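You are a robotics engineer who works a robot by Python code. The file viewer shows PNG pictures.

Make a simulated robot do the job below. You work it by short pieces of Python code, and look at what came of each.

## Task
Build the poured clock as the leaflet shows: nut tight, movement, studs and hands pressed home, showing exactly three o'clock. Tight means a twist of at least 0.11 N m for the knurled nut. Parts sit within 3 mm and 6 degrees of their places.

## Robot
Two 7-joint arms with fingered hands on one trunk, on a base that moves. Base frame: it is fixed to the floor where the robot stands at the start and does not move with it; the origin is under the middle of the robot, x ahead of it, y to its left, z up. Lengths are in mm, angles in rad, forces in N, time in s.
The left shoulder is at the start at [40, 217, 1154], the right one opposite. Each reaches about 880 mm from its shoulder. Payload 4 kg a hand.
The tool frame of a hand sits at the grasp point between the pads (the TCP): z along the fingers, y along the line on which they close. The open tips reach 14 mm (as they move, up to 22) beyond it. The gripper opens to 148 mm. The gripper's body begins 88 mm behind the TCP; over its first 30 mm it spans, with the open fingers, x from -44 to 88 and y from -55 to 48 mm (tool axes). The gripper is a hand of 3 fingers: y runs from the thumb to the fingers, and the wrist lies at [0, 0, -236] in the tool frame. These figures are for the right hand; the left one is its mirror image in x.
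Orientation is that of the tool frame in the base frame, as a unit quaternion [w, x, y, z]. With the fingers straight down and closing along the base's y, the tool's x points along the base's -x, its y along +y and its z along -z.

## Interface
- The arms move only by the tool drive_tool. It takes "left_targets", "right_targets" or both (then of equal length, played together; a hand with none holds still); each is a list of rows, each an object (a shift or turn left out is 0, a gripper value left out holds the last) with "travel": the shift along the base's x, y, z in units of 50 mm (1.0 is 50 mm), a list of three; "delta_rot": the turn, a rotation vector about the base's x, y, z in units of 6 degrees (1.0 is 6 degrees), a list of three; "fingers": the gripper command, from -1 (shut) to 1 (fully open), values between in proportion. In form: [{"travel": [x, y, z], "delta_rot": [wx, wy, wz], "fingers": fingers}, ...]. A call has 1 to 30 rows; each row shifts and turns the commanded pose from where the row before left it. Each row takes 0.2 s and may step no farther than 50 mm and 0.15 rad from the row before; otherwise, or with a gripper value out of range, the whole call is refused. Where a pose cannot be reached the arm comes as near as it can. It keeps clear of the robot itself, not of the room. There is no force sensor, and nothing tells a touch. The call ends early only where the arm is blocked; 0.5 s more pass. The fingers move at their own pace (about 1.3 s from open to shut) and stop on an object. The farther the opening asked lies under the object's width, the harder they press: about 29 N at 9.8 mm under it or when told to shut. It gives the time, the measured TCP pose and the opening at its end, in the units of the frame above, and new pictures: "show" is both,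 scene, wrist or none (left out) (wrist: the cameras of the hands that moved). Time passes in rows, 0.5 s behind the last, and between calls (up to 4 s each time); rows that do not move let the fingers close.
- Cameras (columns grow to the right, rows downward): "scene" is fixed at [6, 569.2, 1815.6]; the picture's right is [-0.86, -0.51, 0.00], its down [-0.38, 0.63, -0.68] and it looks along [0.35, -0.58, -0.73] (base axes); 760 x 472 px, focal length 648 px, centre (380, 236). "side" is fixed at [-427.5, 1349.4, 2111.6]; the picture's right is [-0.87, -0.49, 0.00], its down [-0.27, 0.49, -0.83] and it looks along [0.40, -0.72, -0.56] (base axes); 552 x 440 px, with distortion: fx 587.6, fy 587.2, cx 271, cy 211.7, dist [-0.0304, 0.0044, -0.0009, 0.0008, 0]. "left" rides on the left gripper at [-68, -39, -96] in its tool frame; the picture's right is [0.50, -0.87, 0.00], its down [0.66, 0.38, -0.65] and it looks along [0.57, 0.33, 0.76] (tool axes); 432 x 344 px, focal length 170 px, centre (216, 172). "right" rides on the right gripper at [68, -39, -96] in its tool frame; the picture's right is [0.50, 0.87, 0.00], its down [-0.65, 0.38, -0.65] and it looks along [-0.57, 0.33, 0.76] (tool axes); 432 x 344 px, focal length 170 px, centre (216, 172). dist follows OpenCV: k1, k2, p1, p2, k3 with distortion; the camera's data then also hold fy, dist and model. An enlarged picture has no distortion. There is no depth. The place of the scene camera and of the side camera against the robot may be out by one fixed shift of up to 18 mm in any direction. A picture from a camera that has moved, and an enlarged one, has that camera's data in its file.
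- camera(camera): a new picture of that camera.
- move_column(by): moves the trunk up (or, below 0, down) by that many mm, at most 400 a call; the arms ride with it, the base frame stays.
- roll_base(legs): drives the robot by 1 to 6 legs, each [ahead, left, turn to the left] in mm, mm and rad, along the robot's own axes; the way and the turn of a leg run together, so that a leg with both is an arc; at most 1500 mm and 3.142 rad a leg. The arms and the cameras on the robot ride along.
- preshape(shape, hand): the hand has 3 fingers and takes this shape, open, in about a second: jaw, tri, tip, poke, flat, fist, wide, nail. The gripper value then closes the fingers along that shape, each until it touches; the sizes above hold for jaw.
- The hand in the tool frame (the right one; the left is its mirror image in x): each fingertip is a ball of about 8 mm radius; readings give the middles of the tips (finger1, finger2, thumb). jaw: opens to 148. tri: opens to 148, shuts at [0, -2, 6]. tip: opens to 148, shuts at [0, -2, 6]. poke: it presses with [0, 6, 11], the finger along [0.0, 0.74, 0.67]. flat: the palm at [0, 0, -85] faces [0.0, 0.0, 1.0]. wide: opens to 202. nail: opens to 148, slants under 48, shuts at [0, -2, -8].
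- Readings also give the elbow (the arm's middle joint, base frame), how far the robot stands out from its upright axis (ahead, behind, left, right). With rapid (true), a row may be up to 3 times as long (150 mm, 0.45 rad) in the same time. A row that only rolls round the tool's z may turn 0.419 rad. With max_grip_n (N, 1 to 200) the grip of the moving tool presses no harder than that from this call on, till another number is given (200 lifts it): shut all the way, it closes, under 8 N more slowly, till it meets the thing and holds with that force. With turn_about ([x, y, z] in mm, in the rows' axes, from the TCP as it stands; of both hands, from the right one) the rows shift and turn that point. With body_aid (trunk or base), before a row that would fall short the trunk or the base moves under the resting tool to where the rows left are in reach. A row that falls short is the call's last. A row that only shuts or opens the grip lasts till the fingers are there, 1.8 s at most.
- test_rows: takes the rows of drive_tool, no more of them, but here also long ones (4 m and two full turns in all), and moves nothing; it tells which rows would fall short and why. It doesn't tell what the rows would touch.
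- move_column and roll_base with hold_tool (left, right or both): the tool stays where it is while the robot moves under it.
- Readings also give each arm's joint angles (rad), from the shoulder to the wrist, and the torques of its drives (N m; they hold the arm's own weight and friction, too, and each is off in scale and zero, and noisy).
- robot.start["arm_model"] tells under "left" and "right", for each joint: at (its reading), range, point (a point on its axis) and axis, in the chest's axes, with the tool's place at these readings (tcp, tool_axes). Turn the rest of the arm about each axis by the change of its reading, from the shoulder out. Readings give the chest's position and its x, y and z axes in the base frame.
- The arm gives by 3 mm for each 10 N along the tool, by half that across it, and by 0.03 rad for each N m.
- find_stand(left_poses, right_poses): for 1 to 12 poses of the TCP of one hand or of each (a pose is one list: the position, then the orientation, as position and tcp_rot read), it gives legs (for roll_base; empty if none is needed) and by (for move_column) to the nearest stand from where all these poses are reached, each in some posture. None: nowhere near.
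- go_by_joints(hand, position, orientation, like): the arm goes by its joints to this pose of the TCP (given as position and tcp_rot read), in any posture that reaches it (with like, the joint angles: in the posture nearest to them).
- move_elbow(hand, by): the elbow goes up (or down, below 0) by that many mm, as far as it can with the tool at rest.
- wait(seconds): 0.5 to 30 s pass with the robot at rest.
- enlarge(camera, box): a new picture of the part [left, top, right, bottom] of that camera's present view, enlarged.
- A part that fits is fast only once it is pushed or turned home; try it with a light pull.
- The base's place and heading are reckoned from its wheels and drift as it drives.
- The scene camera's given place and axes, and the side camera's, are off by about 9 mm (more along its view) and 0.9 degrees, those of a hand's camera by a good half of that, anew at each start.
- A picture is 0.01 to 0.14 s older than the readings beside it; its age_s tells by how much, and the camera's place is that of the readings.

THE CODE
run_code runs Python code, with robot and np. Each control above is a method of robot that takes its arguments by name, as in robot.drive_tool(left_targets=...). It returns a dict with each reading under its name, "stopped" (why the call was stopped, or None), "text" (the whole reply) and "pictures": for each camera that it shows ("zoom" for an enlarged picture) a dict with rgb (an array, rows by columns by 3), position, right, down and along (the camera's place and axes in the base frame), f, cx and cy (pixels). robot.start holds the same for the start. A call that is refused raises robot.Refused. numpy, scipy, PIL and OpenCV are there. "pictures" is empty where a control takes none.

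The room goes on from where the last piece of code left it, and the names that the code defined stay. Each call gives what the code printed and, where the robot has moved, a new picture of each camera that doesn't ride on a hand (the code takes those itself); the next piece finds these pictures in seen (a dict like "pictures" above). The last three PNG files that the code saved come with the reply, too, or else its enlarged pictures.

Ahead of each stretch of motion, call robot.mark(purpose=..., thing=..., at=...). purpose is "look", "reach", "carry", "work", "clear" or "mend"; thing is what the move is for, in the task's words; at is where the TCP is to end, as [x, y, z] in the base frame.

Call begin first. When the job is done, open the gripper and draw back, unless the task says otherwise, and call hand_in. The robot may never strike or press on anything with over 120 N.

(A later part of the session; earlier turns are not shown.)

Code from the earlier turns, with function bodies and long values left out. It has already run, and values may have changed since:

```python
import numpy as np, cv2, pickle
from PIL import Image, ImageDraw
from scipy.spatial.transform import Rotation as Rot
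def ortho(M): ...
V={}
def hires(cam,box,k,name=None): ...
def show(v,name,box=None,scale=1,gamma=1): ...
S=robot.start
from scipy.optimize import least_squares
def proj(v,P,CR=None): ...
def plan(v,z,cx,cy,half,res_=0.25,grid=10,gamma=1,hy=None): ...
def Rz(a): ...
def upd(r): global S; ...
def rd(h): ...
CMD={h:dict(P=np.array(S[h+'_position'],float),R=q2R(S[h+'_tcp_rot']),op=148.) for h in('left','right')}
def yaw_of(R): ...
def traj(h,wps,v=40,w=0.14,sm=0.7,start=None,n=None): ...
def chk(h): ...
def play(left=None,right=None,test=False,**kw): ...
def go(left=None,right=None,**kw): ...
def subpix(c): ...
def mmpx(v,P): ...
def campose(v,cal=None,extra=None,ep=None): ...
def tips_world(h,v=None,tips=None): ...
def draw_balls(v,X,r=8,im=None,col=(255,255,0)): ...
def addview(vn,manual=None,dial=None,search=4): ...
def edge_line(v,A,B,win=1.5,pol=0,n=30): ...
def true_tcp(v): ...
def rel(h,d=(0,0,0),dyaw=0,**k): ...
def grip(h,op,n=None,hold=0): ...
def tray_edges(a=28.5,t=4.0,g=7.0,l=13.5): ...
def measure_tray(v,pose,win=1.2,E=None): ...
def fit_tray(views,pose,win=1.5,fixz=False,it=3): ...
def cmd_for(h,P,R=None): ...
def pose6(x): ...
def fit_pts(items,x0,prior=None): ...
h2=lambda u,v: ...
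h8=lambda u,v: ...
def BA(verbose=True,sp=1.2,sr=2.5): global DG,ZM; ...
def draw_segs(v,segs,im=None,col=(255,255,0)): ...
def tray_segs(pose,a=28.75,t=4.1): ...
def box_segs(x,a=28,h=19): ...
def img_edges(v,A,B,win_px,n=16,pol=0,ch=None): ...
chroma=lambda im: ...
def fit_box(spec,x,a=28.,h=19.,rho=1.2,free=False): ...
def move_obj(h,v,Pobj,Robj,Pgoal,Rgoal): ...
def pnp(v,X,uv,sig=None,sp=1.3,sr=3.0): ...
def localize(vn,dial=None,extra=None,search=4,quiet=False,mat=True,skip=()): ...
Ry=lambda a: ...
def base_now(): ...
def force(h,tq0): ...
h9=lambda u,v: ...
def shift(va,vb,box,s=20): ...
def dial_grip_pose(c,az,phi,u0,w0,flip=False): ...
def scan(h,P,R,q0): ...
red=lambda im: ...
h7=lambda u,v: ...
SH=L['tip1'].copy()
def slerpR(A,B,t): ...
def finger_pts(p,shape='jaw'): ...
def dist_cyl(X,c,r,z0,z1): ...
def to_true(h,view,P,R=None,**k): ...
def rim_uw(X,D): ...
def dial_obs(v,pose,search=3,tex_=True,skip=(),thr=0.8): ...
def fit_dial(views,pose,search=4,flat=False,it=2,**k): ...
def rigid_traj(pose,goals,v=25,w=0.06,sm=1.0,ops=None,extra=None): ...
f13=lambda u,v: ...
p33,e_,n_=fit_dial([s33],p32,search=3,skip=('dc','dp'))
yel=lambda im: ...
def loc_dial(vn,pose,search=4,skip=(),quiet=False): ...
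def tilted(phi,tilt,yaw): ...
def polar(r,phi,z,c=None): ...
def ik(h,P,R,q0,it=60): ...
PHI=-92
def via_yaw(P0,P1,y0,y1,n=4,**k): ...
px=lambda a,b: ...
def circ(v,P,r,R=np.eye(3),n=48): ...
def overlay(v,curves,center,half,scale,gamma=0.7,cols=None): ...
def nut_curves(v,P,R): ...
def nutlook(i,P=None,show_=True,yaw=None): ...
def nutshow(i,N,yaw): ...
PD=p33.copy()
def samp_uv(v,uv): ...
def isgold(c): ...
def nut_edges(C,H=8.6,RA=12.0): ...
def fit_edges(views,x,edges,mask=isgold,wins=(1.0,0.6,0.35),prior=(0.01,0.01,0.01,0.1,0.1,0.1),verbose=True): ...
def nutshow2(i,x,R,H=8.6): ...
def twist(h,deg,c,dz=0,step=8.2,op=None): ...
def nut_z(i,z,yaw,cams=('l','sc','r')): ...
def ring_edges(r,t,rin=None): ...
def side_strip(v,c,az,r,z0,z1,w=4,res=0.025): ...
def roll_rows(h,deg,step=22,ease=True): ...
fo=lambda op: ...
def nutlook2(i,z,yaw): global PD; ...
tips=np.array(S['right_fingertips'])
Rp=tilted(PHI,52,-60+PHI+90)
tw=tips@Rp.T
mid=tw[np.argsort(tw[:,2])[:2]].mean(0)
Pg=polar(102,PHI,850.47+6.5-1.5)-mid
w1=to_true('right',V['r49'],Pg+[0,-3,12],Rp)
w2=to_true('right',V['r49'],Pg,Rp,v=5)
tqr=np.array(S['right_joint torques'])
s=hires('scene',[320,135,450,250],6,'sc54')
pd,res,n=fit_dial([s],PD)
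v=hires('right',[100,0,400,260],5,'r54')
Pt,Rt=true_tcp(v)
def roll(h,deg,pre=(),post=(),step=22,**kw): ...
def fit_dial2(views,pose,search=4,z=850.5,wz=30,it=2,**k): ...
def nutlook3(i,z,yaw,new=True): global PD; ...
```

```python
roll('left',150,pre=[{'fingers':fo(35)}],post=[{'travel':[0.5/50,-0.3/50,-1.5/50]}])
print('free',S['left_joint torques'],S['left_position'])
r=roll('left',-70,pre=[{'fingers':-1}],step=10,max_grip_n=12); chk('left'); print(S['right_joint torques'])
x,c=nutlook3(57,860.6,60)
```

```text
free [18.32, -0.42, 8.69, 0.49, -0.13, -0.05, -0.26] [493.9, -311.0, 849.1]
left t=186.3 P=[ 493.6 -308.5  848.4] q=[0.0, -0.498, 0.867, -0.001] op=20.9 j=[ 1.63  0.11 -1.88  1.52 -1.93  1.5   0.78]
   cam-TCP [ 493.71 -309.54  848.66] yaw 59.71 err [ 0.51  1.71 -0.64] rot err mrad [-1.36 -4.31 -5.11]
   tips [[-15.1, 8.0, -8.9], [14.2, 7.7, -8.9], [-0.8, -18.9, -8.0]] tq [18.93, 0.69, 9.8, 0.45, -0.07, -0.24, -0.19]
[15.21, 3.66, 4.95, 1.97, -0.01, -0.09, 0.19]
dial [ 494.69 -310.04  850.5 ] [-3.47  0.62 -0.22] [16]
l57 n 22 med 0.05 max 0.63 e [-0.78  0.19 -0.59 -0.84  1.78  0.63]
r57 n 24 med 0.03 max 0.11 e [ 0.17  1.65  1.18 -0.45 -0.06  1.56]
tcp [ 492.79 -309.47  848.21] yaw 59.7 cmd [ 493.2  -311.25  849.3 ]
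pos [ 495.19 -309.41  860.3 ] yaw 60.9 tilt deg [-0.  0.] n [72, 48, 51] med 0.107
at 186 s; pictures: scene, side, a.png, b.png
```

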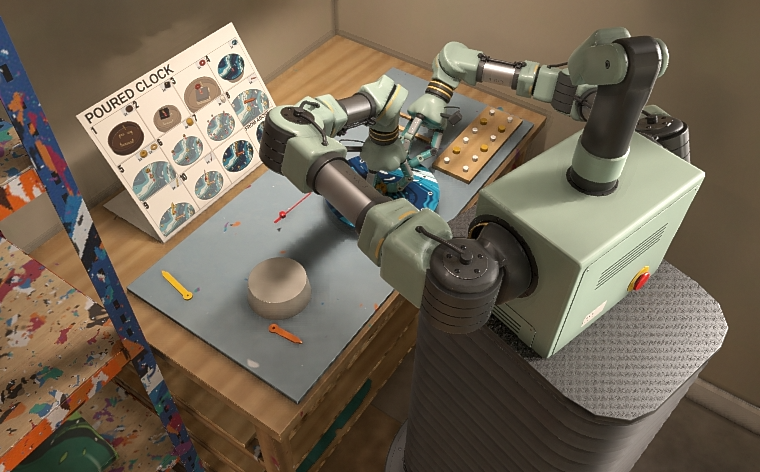

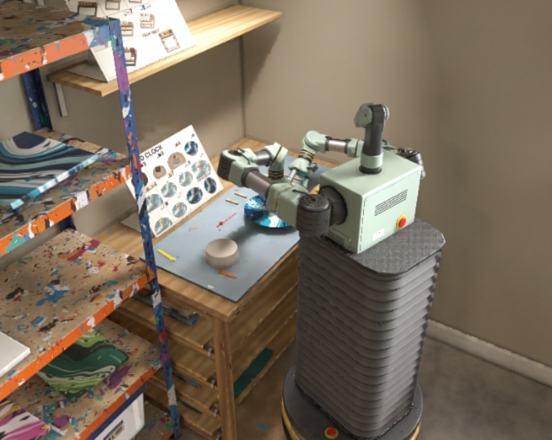

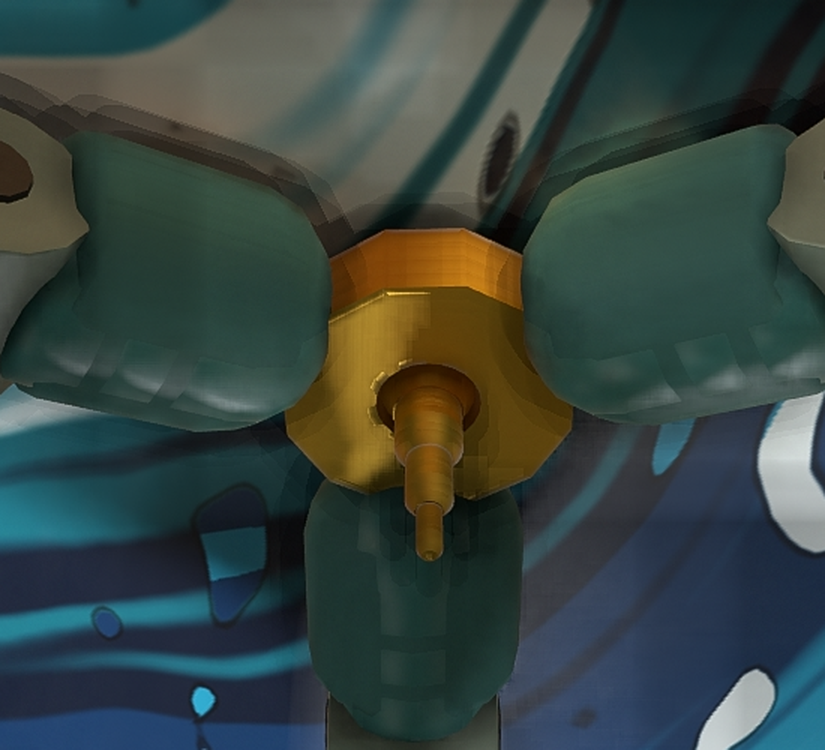

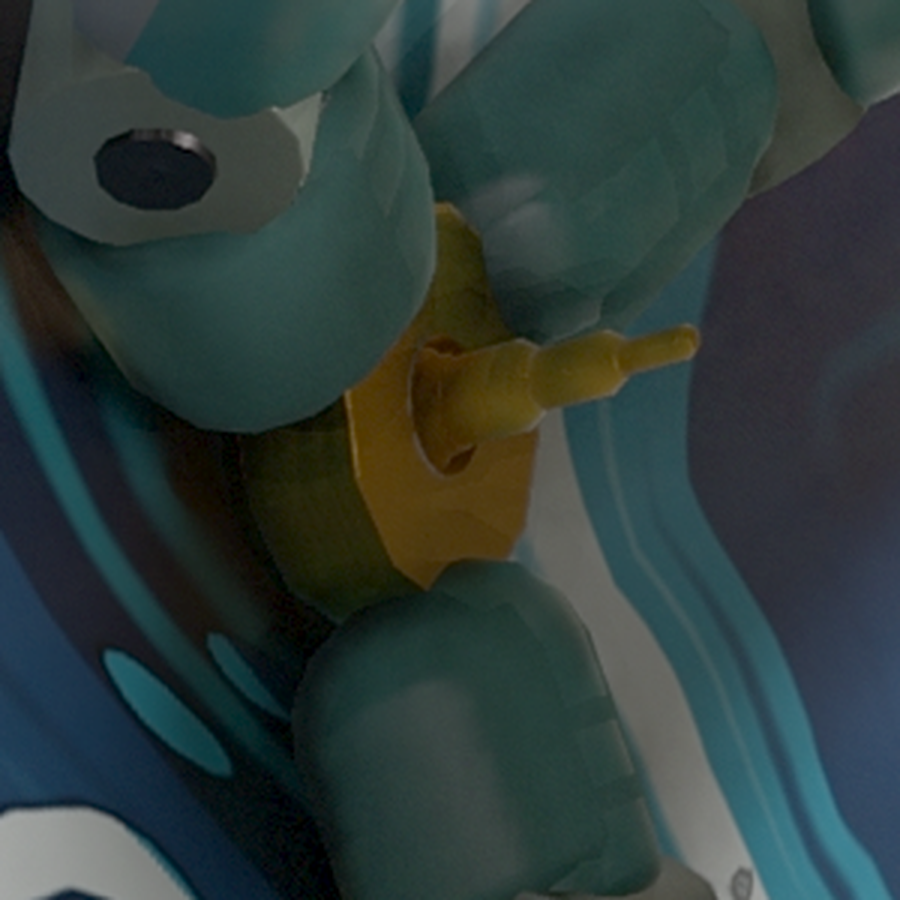

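```python
r=roll('left',-70,step=10); chk('left'); print(S['right_joint torques'])
x,c=nutlook3(58,860.2,-10)
for i in range(3):
    r=robot.camera(camera='left'); print([k for k in r.keys()][:30], r.get('left_joint torques'))
```

```text
left t=188.7 P=[ 496.  -308.9  848.6] q=[-0.001, 0.089, 0.996, 0.001] op=21.4 j=[ 1.69  0.09 -1.97  1.51 -1.82  1.41 -0.42]
   cam-TCP [ 492.52 -308.8   848.96] yaw -10.03 err [-0.68  2.45 -0.34] rot err mrad [ 0.04  2.64 -0.47]
   tips [[-14.7, 8.6, -8.9], [13.3, 8.8, -8.7], [-0.1, -18.7, -9.5]] tq [19.33, -0.06, 9.76, -0.05, 0.15, -0.09, -0.31]
[15.1, 3.34, 4.84, 1.78, -0.09, -0.11, 0.17]
dial [ 494.   -310.64  850.5 ] [-3.38  0.7  -0.07] [12]
l58 n 23 med 0.04 max 1.42 e [ 0.92  0.12 -1.17  1.98  1.78  0.39]
r58 n 30 med 0.04 max 0.22 e [0.45 1.61 1.21 0.7  2.94 1.59]
tcp [ 493.26 -308.52  847.98] yaw -10.0 cmd [ 493.2  -311.25  849.3 ]
pos [ 494.53 -310.28  860.23] yaw -10.3 tilt deg [-0.  0.] n [61, 45, 19] med 0.124
['stopped', 'text', 'taken', 'pictures'] None
['stopped', 'text', 'taken', 'pictures'] None
['stopped', 'text', 'taken', 'pictures'] None
at 189 s; pictures: scene, side, a.png, b.png
```

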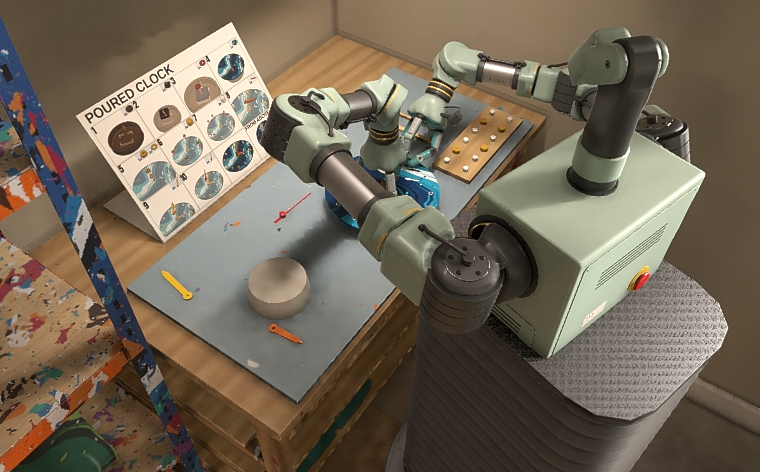

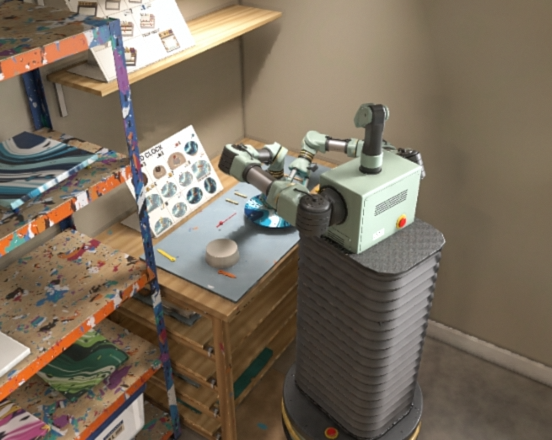

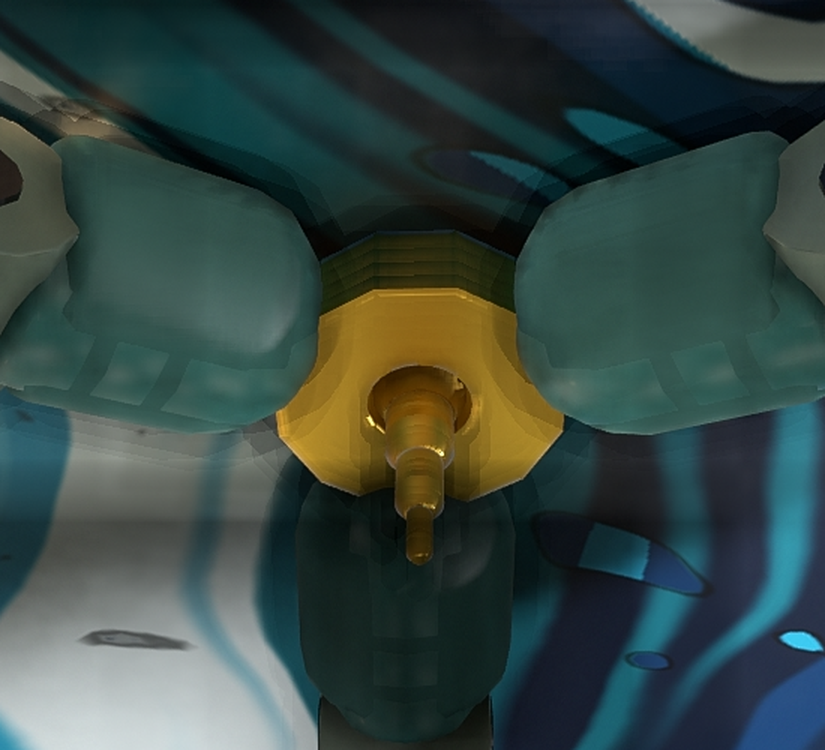

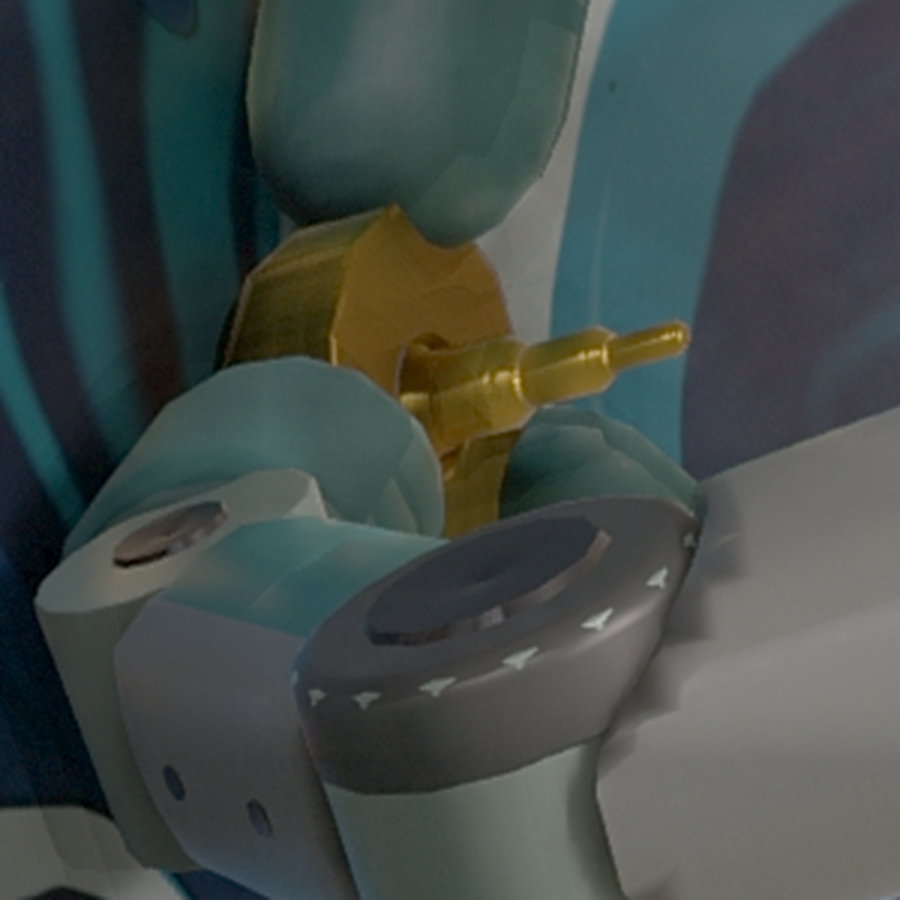

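```python
roll('left',180,pre=[{'fingers':fo(35)}],post=[{'travel':[0.3/50,-0.5/50,0]}])
print('free',S['left_joint torques'],S['left_position'])
r=roll('left',-90,pre=[{'fingers':-1}],step=10,max_grip_n=12); chk('left'); print(S['right_joint torques'])
x,c=nutlook3(59,860.0,80)
```

```text
free [19.01, -0.43, 9.39, 1.23, 0.07, 0.09, -0.27] [494.8, -311.5, 849.5]
left t=196.4 P=[ 494.5 -311.   853.1] q=[0.001, -0.643, 0.766, 0.0] op=13.3 j=[ 1.62  0.11 -1.84  1.5  -1.97  1.55  1.11]
   cam-TCP [ 493.98 -309.75  853.08] yaw 80.05 err [0.48 2.   3.78] rot err mrad [ 3.64 -2.01  0.92]
   tips [[-7.5, 4.5, -12.7], [8.2, 3.1, -13.2], [-0.4, -11.0, -11.5]] tq [15.1, -0.49, 7.51, 0.81, 0.26, -0.23, -0.31]
[16.05, 2.88, 5.57, 1.82, 0.15, 0.25, 0.16]
dial [ 496.41 -311.72  850.5 ] [-0.9   0.45  0.06] [14]
l59 n 26 med 0.06 max 1.10 e [-0.13 -1.34 -0.7  -1.51  1.64 -1.69]
r59 n 33 med 0.05 max 1.16 e [-0.27  2.7   2.17 -1.55  6.08 -0.27]
tcp [ 493.61 -311.15  852.54] yaw 80.0 cmd [ 493.5  -311.75  849.3 ]
pos [ 495.67 -311.07  859.45] yaw 79.6 tilt deg [ 0. -0.] n [20, 6, 10] med 0.068
at 196 s; pictures: scene, side, a.png, b.png
```

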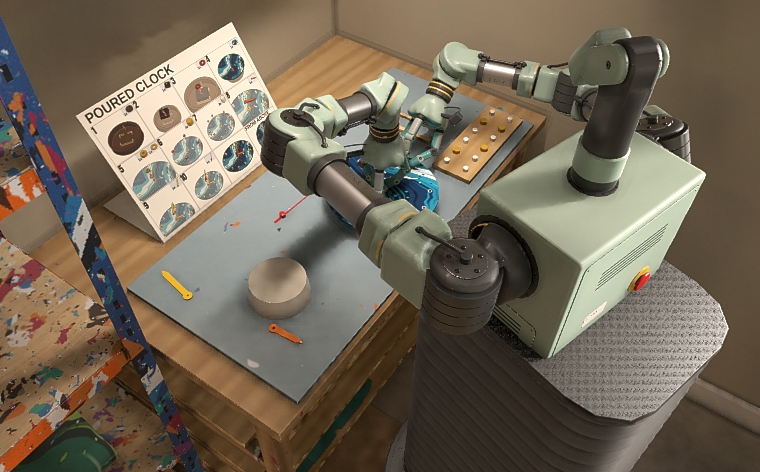

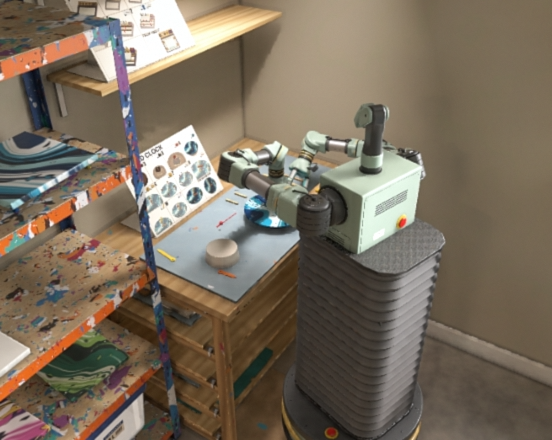

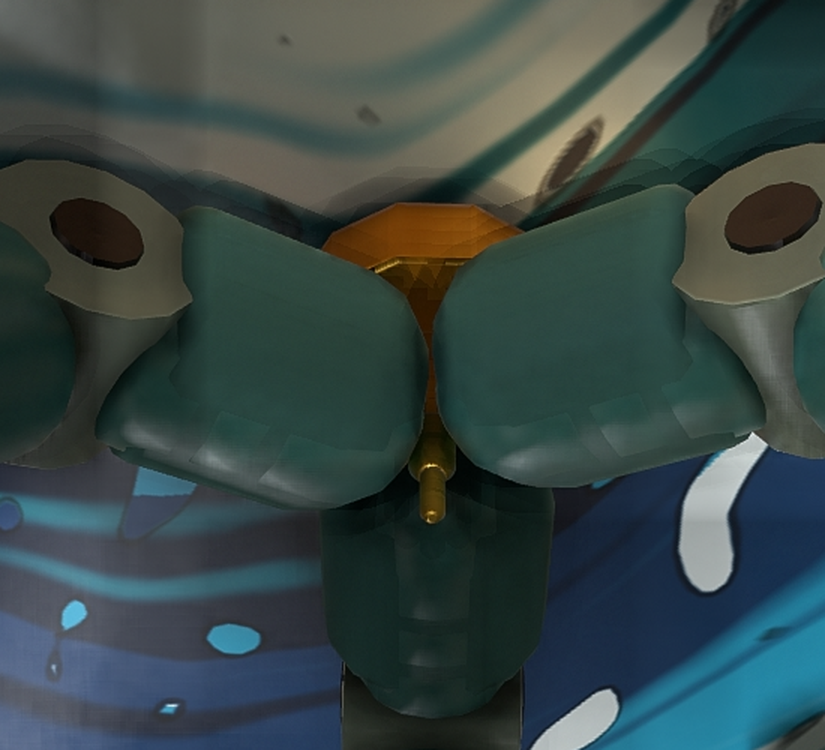

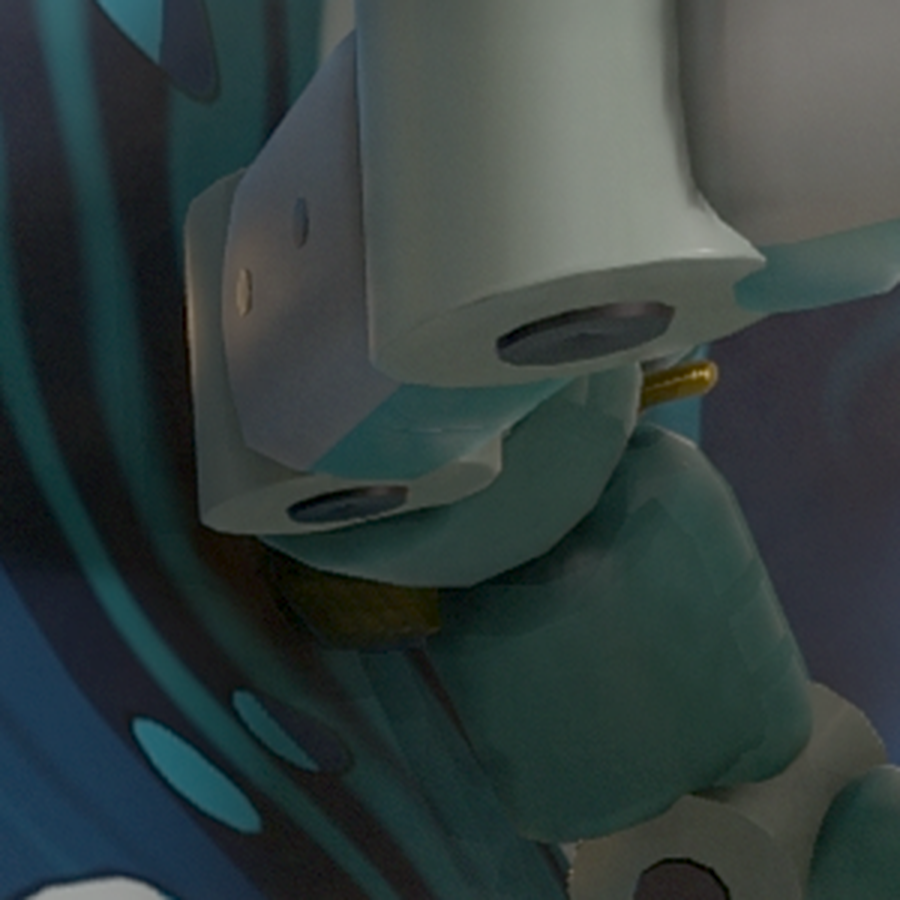

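```python
robot.mark(purpose='mend',thing='knurled nut',at=[495.5,-311.5,849.0])
grip('left',36); chk('left')
x,c=nutlook3(60,860.0,80)
for y in (65,72,88):
    fit_edges([V['l60'],V['r60'],V['sc60']],[c[0],c[1],860,np.radians(y),0,0],lambda C:nut_edges(C,8.3),wins=(0.8,0.5,0.35),prior=(.1,.1,0.01,0.1,300,300))
show(V['l60'],'c.png',box=(800,730,1060,970),scale=4,gamma=0.7)
```

```text
left t=197.8 P=[ 494.5 -310.6  848.6] q=[0.0, -0.642, 0.767, 0.001] op=34.8 j=[ 1.61  0.11 -1.85  1.5  -1.97  1.54  1.11]
   cam-TCP [ 493.29 -310.05  848.52] yaw 79.93 err [-0.21  1.7  -0.78] rot err mrad [ 3.47 -1.45 -1.27]
   tips [[-22.0, 13.3, -7.2], [22.2, 12.9, -8.3], [-0.5, -26.3, -7.8]] tq [18.65, 0.35, 9.66, 0.42, -0.12, 0.13, -0.21]
Traceback (most recent call last):
  File "code123", line 3, in <module>
    x,c=nutlook3(60,860.0,80)
        ~~~~~~~~^^^^^^^^^^^^^
  File "code119", line 15, in nutlook3
    pd,res,n=fit_dial2([s],PD); print('dial',pd[:3],np.degrees(pd[3:]),n); PD=pd
             ~~~~~~~~~^^^^^^^^
  File "code119", line 9, in fit_dial2
    s=least_squares(res,pose,loss='soft_l1',f_scale=0.1); pose=s.x
  File "code119", line 7, in res
    R=pose6(x); o=np.concatenate([(proj(v,R@P+x[:3])-uv)*mmpx(v,R@P+x[:3]) for v,P,uv in items])
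                  ~~~~~~~~~~~~~~^^^^^^^^^^^^^^^^^^^^^^^^^^^^^^^^^^^^^^^^^^^^^^^^^^^^^^^^^^^^^^^^
ValueError: need at least one array to concatenate
at 214 s; pictures: scene, side, 2115_zoom.png, 2116_zoom.png, 2117_zoom.png
```

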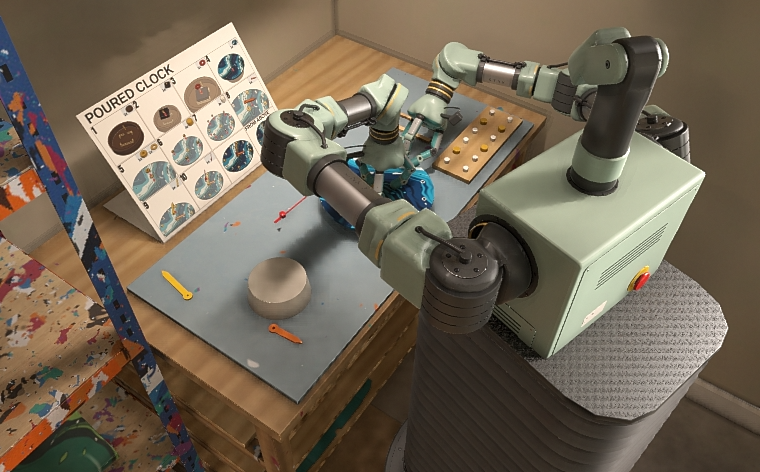

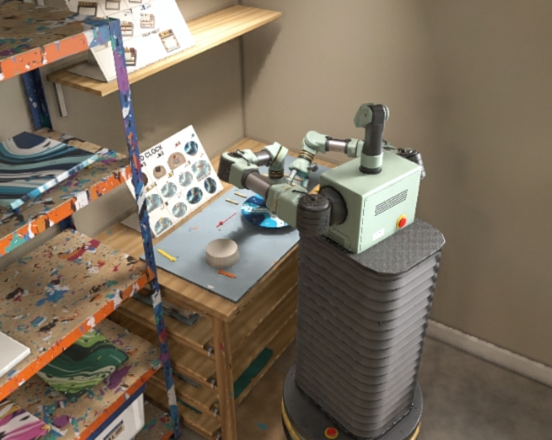

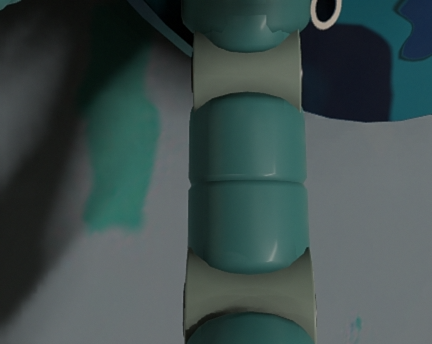

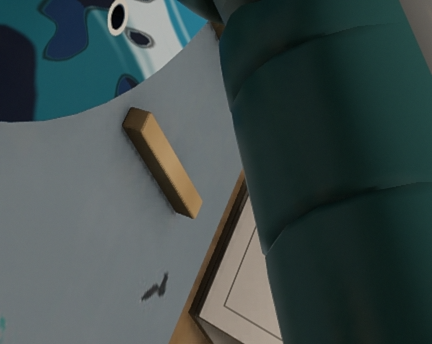

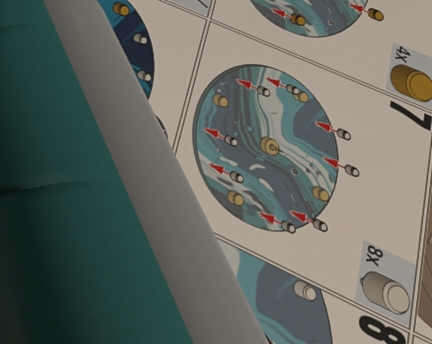

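```python
v=hires('left',[0,0,432,344],3,'l61'); s=hires('scene',[300,125,450,250],6,'sc61'); r_=hires('right',[100,0,400,260],4,'r61')
show(v,'a.png',gamma=0.8); show(s,'b.png'); show(r_,'c.png',gamma=0.8)
```

```text
at 227 s; pictures: a.png, b.png, c.png
```

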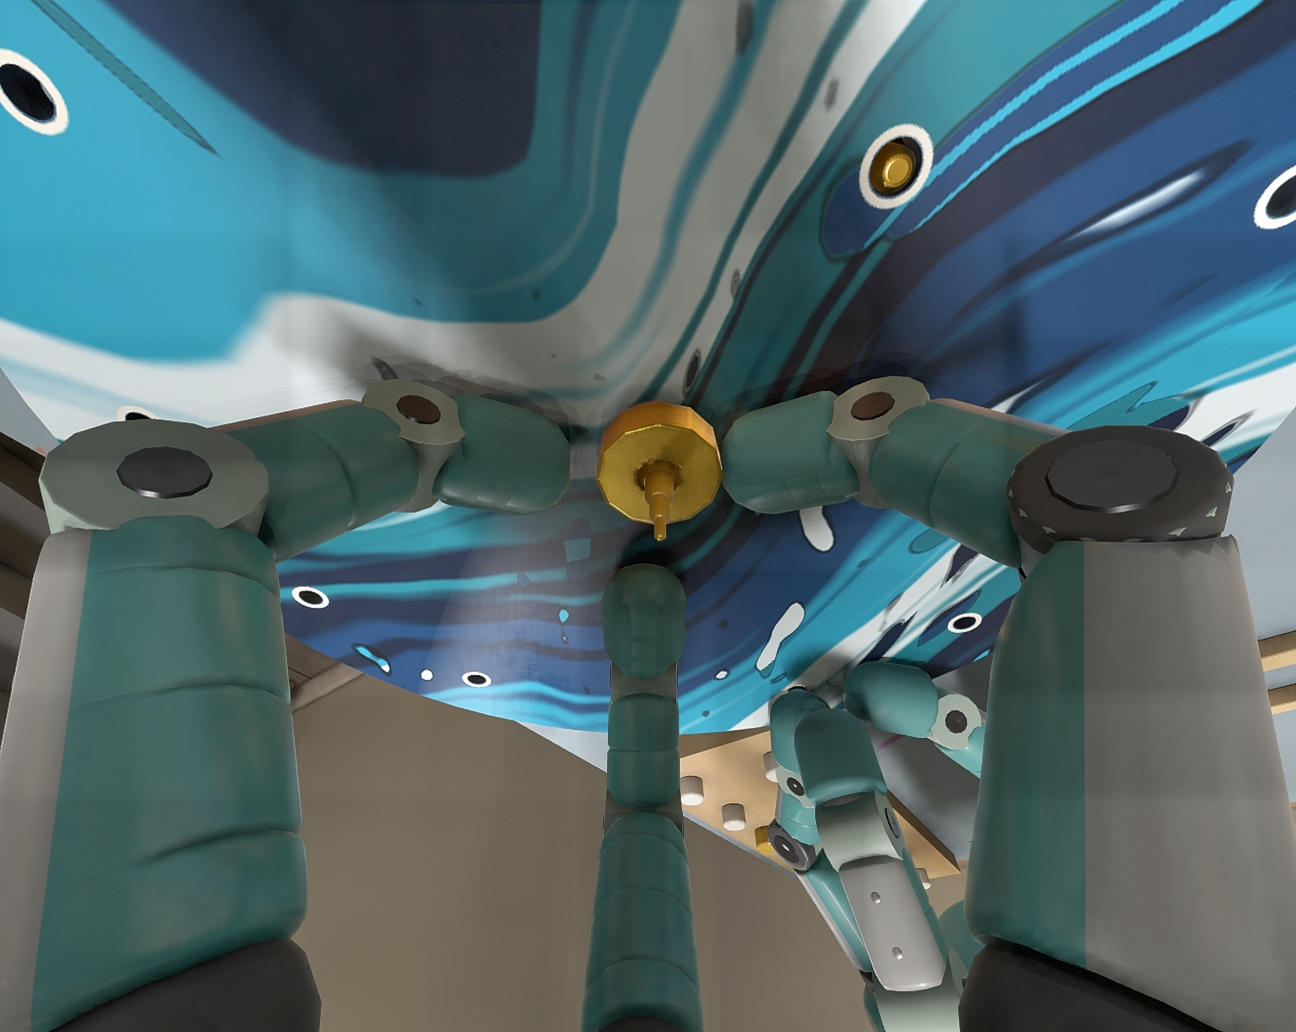

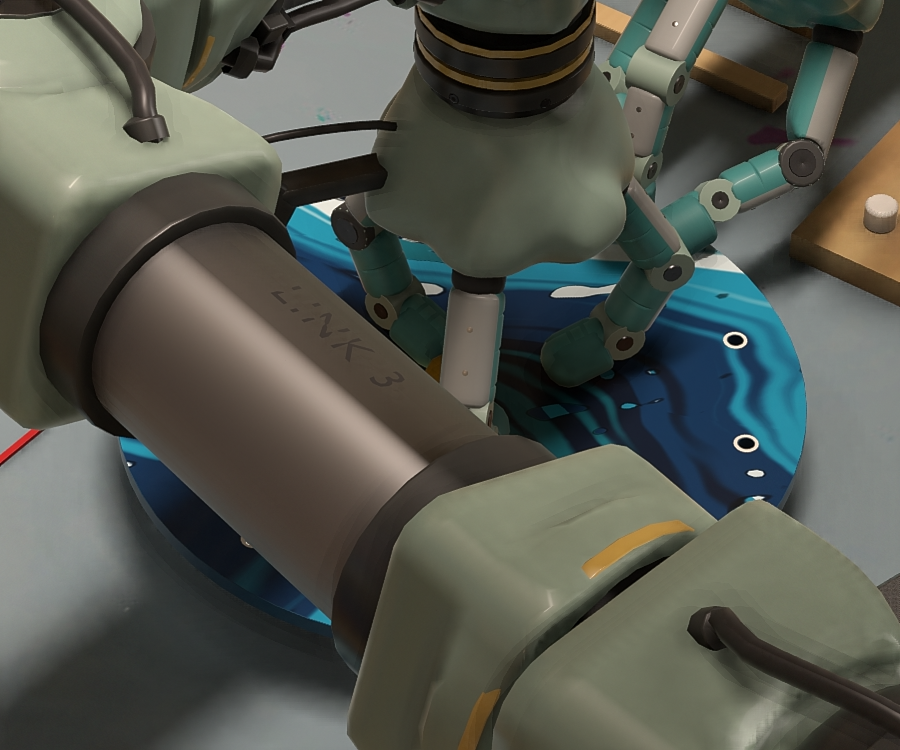

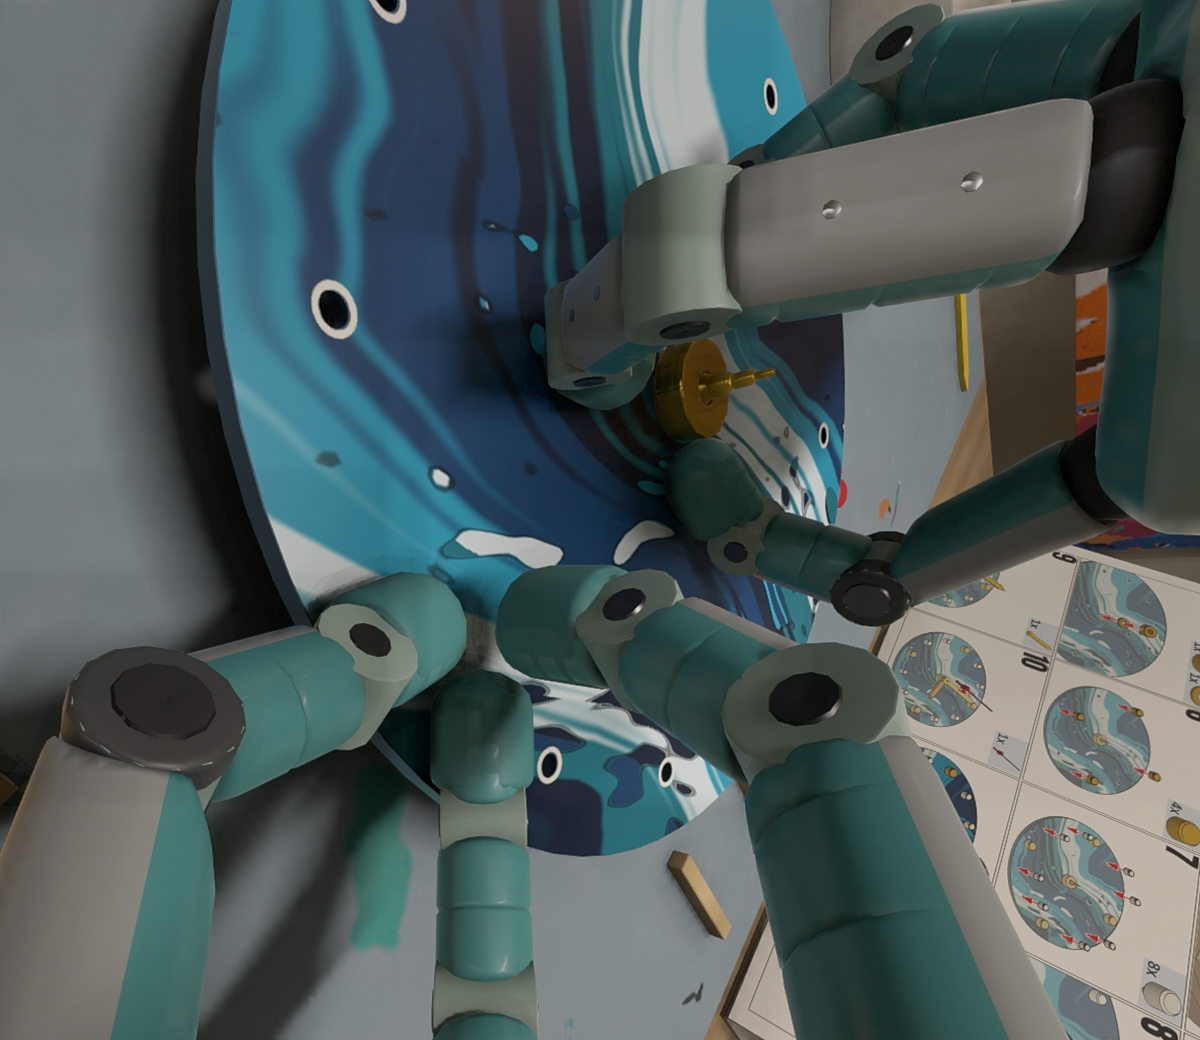

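```python
def dial_search(v,c0,yaws,z=850.5,sr=22,res=1.0):
    """coarse pose of the dial from a top view against the reference picture"""
    ref=plan(V['sc41'],850.47,p33[0],p33[1],118,res,grid=0).astype(np.float32)
    im=plan(v,z,c0[0],c0[1],118+sr,res,grid=0).astype(np.float32)
    hp=lambda a:np.clip((lambda g:(g-cv2.GaussianBlur(g,(0,0),5)))(cv2.GaussianBlur(np.log(a.mean(2)+10),(0,0),1)),-0.4,0.4)
    A=hp(ref); B=hp(im); n=A.shape[0]; yy,xx=np.mgrid[:n,:n]; A[np.hypot(yy-n/2+.5,xx-n/2+.5)>115/res]=0
    best=[]
    for y in yaws:
        M=cv2.getRotationMatrix2D((n/2-.5,n/2-.5),y-np.degrees(p33[3]),1); r=cv2.matchTemplate(B,cv2.warpAffine(A,M,(n,n)),cv2.TM_CCORR_NORMED)
        i,j=np.unravel_index(r.argmax(),r.shape); best.append((r.max(),c0[0]+sr-i*res,c0[1]+sr-j*res,y))
    b=max(best); return np.array([b[1],b[2],z,np.radians(b[3]),0,0]),b[0]
for n in('l59','sc59','r59','l60','sc60','r60','l61','sc61','r61'):
    p,s_=dial_search(V[n],[497,-305],np.arange(-10,45,1.0))
    try: p2,res,k=fit_dial2([V[n]],p); print(n,p[:2].round(1),round(np.degrees(p[3])),'%.2f'%s_,'->',p2[:3],np.degrees(p2[3:]),'%.2f'%res,k)
    except Exception as e: print(n,p[:2],np.degrees(p[3]),s_,'fail')
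show(V['l60'],'a.png',scale=0.6,gamma=0.8); show(V['sc60'],'b.png')
```

```text
l59 [ 496. -311.] -1 0.35 -> [ 496.4  -311.73  850.5 ] [-0.89  0.45  0.06] 0.04 [26]
sc59 [ 496. -311.] -1 0.22 -> [ 496.42 -311.73  850.5 ] [-0.83  0.46 -0.02] 0.01 [14]
r59 [ 496. -312.] -1 0.37 -> [ 496.42 -311.72  850.5 ] [-0.91  0.45  0.06] 0.02 [34]
l60 [ 503. -306.] 10 0.20 -> [ 503.53 -305.9   850.5 ] [9.27 0.11 0.37] 0.13 [18]
sc60 [ 503. -306.] 12 0.16 -> [ 503.33 -306.48  850.5 ] [11.5   0.45 -0.06] 0.01 [9]
r60 [ 504. -309.] 16 0.26 -> [ 504.18 -308.3   850.5 ] [16.19  0.26  0.32] 0.25 [22]
l61 [ 504. -302.] 17 0.32 -> [ 503.99 -302.68  850.5 ] [16.8   0.56 -0.07] 0.04 [26]
sc61 [ 504. -303.] 17 0.16 -> [ 503.85 -303.42  850.5 ] [17.21  0.43 -0.1 ] 0.01 [10]
r61 [ 504. -307.] 17 0.30 -> [ 504.   -306.97  850.5 ] [17.34  0.5   0.37] 0.19 [26]
at 227 s; pictures: a.png, b.png
```

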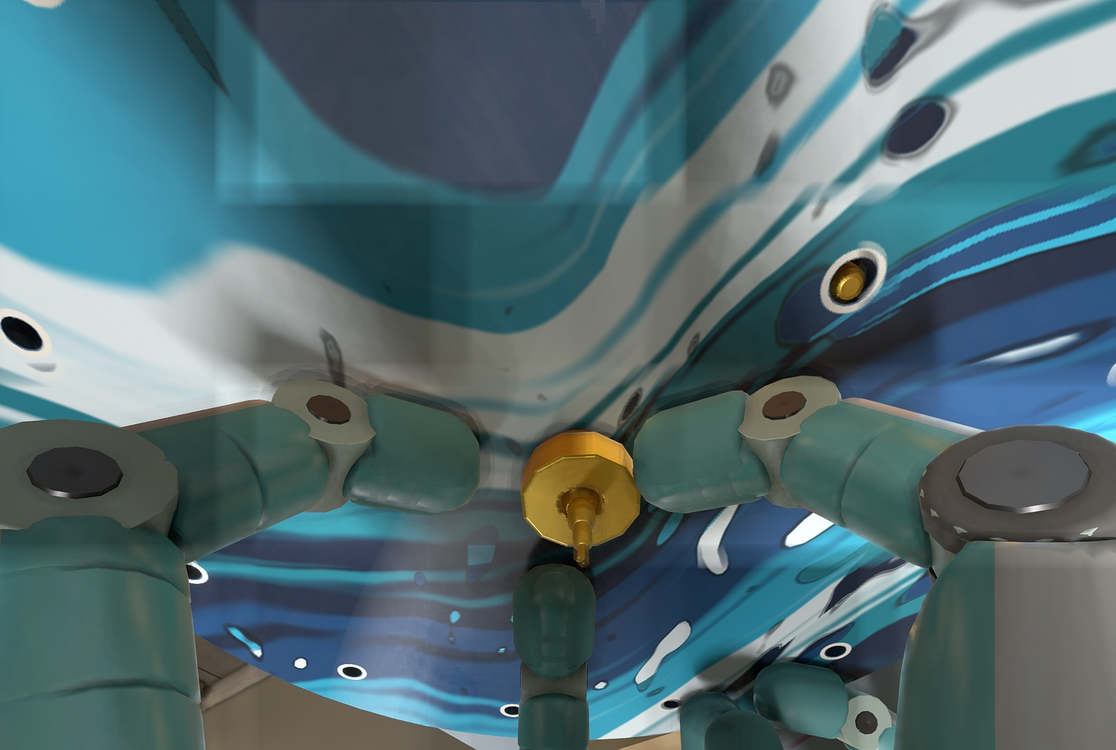

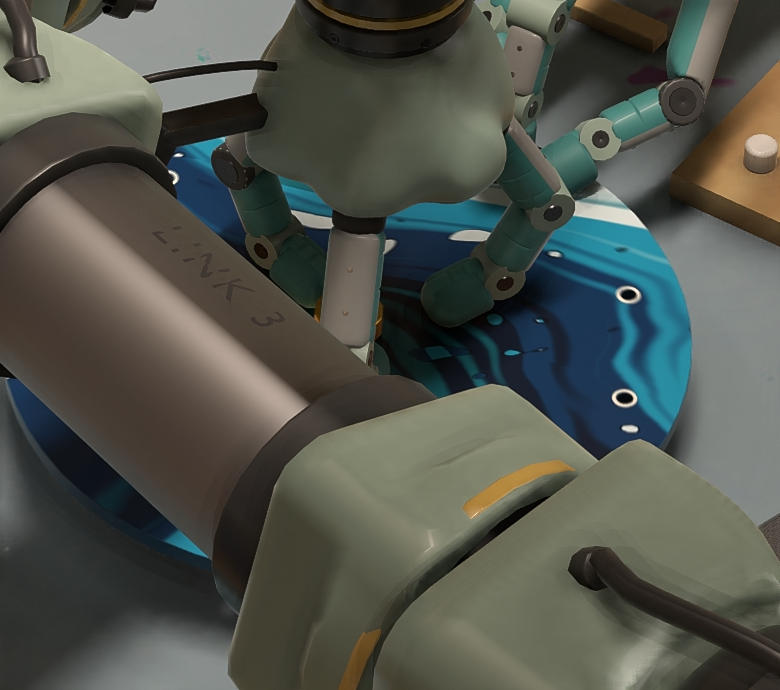

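```python
ims=[]
for n,p in(('l58',(494.3,-310.3)),('l59',(496.7,-311.4)),('l60',(503.7,-305.5)),('l61',(504.2,-302.3))):
    im=plan(V[n],860.0,p[0],p[1],16,0.06,grid=0,gamma=0.7); ims.append(im)
Image.fromarray(np.vstack([np.hstack(ims[:2]),np.hstack(ims[2:])])).save('a.png')
show(V['r61'],'b.png',box=(600,300,800,480),scale=5,gamma=0.6)
```

```text
at 227 s; pictures: a.png, b.png
```

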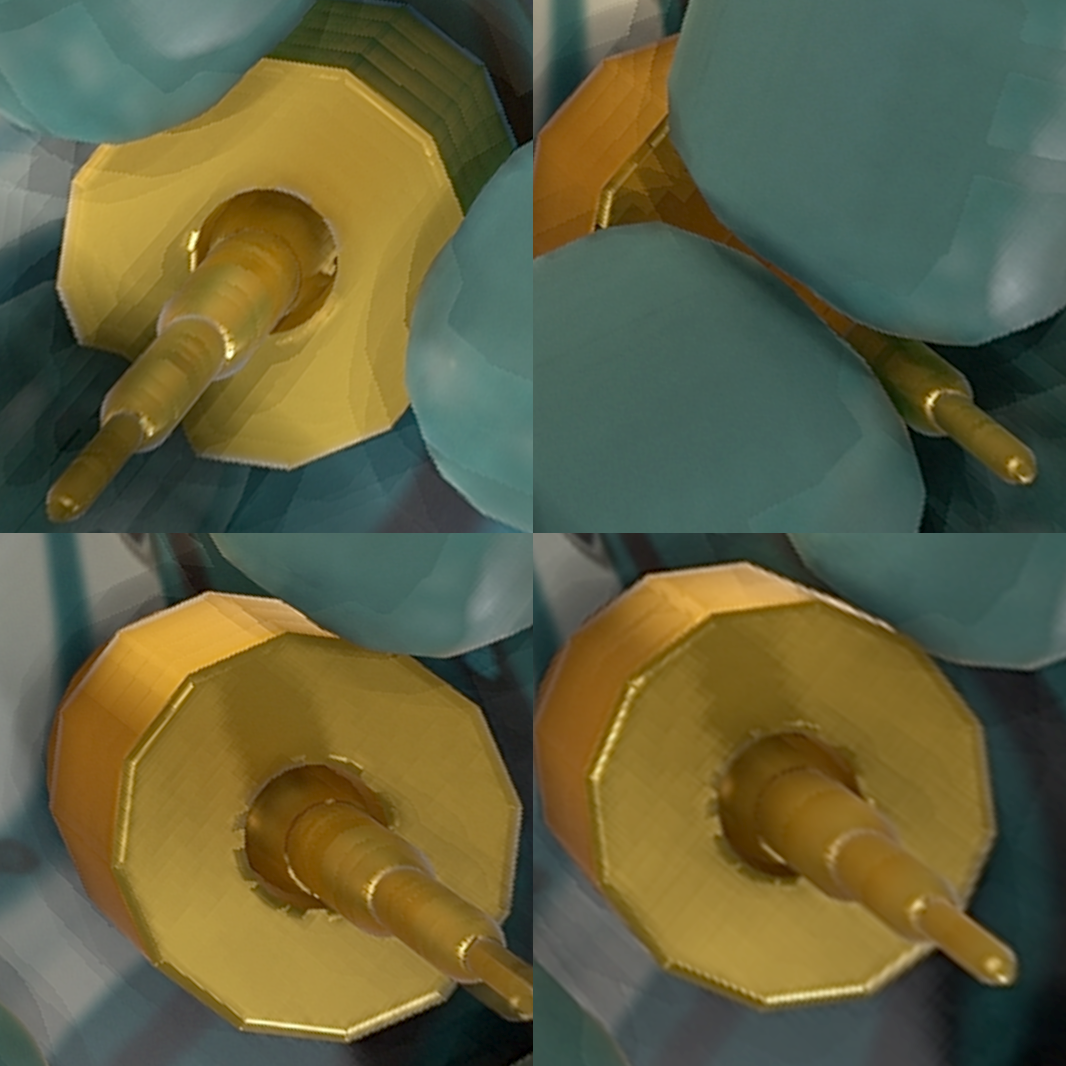

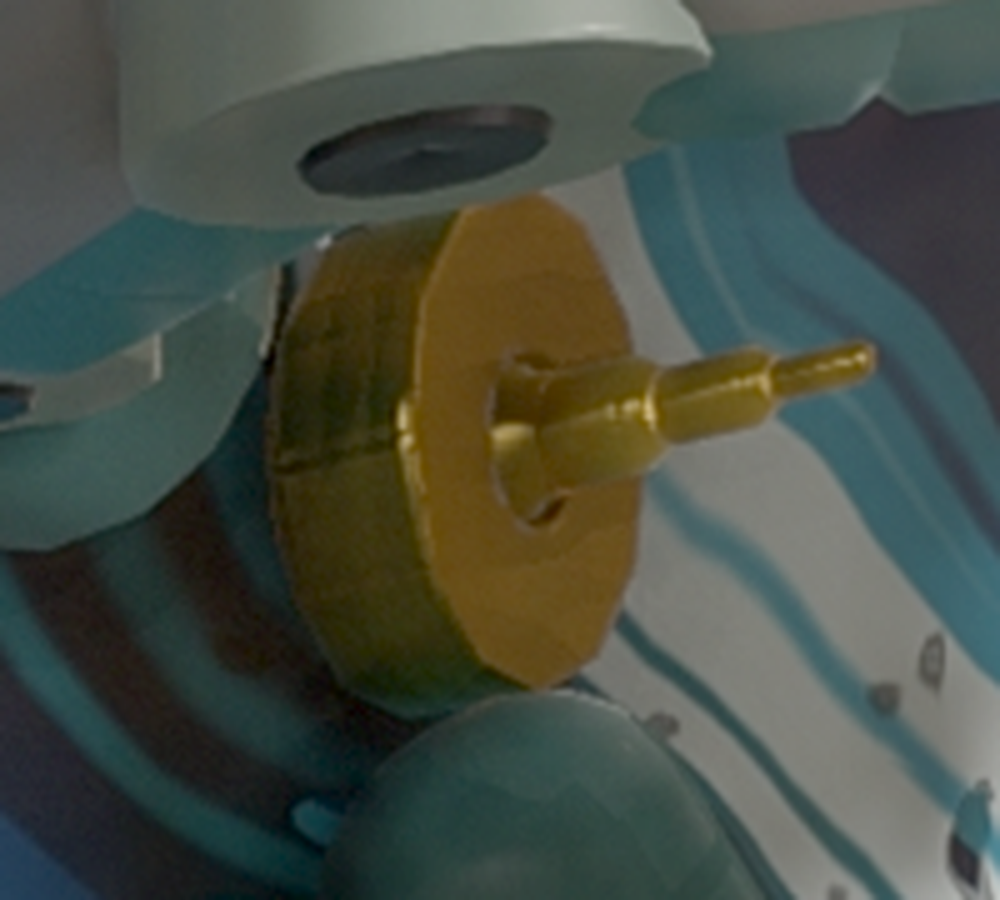

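```python
robot.mark(purpose='mend',thing='dial',at=(CMD['right']['P']+[0,-6,12]).round(0).tolist())
play(right=traj('right',[rel('right',(0,-1,5),v=10),rel('right',(0,-6,12),v=10)],sm=0.3)); print(rd('right'))
def quick(cam,box):
    r=robot.enlarge(camera=cam,box=box); p=r['pictures']['zoom']
    v=dict(cam=cam,rgb=p['rgb'],f=p['f'],cx=p['cx'],cy=p['cy'],C=np.array(p['position'],float),R=ortho(np.array([p['right'],p['down'],p['along']],float).T))
    if cam in('left','right'): v['tp']=np.array(S[cam+'_position'],float); v['tq']=np.array(S[cam+'_tcp_rot'],float)
    v['text']=r['text']; v['taken']=r['taken']; return v
Q=[]
import time
for i in range(3):
    Q.append(quick('scene',[345,150,440,230])); print(Q[-1]['taken'],Q[-1]['text'][:80]); time.sleep(0.7)
for v in Q:
    p,s_=dial_search(v,[503,-303],np.arange(5,35,1.0)); p2,res,k=fit_dial2([v],p); print(p2[:3],np.degrees(p2[3:]),'%.2f'%res,k)
```

```text
right t=227.7 P=[ 488.  -420.2  874.6] q=[-0.212, 0.465, 0.77, 0.382] op=10.0 j=[ 1.14  0.67 -1.18  1.25  2.62 -1.7   0.12]
Traceback (most recent call last):
  File "code127", line 11, in <module>
    Q.append(quick('scene',[345,150,440,230])); print(Q[-1]['taken'],Q[-1]['text'][:80]); time.sleep(0.7)
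             ~~~~~^^^^^^^^^^^^^^^^^^^^^^^^^^^
  File "code127", line 7, in quick
    v['text']=r['text']; v['taken']=r['taken']; return v
                                    ~^^^^^^^^^
KeyError: 'taken'
at 228 s; pictures: scene, side, 2152_zoom.png
```

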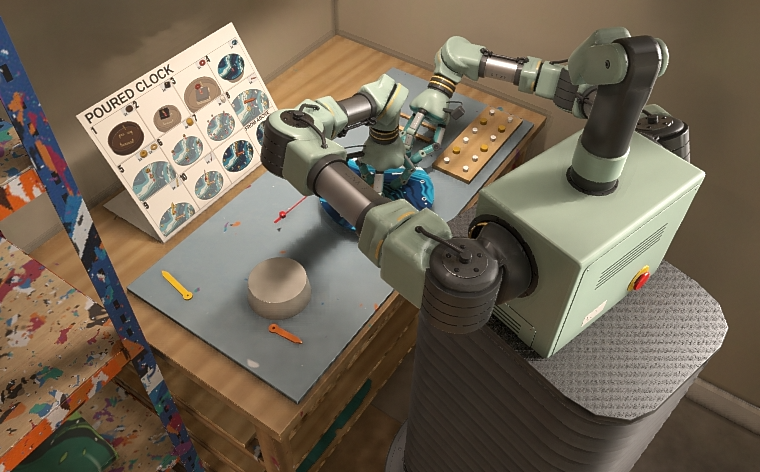

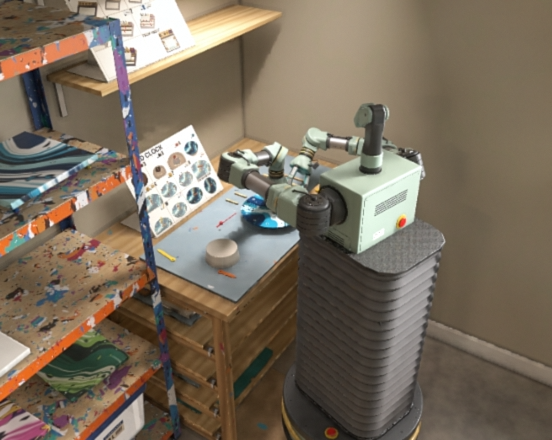

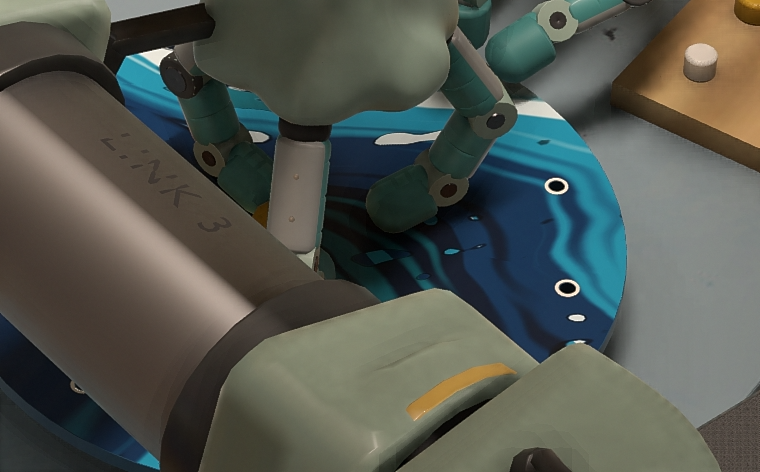

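```python
def quick(cam,box):
    r=robot.enlarge(camera=cam,box=box); p=r['pictures']['zoom']
    v=dict(cam=cam,rgb=p['rgb'],f=p['f'],cx=p['cx'],cy=p['cy'],C=np.array(p['position'],float),R=ortho(np.array([p['right'],p['down'],p['along']],float).T))
    if cam in('left','right'): v['tp']=np.array(S[cam+'_position'],float); v['tq']=np.array(S[cam+'_tcp_rot'],float)
    v['text']=r['text']; return v
v=quick('scene',[345,150,440,230]); print(v['text'][:300])
p,s_=dial_search(v,[503,-303],np.arange(5,35,1.0)); p2,res,k=fit_dial2([v],p); print(p2[:3],np.degrees(p2[3:]),'%.2f'%res,k)
```

```text
5.90 times; it has an f, cx and cy of its own
[ 503.94 -303.04  850.5 ] [17.28  0.02 -0.04] 0.01 [10]
at 228 s; pictures: 2154_zoom.png
```

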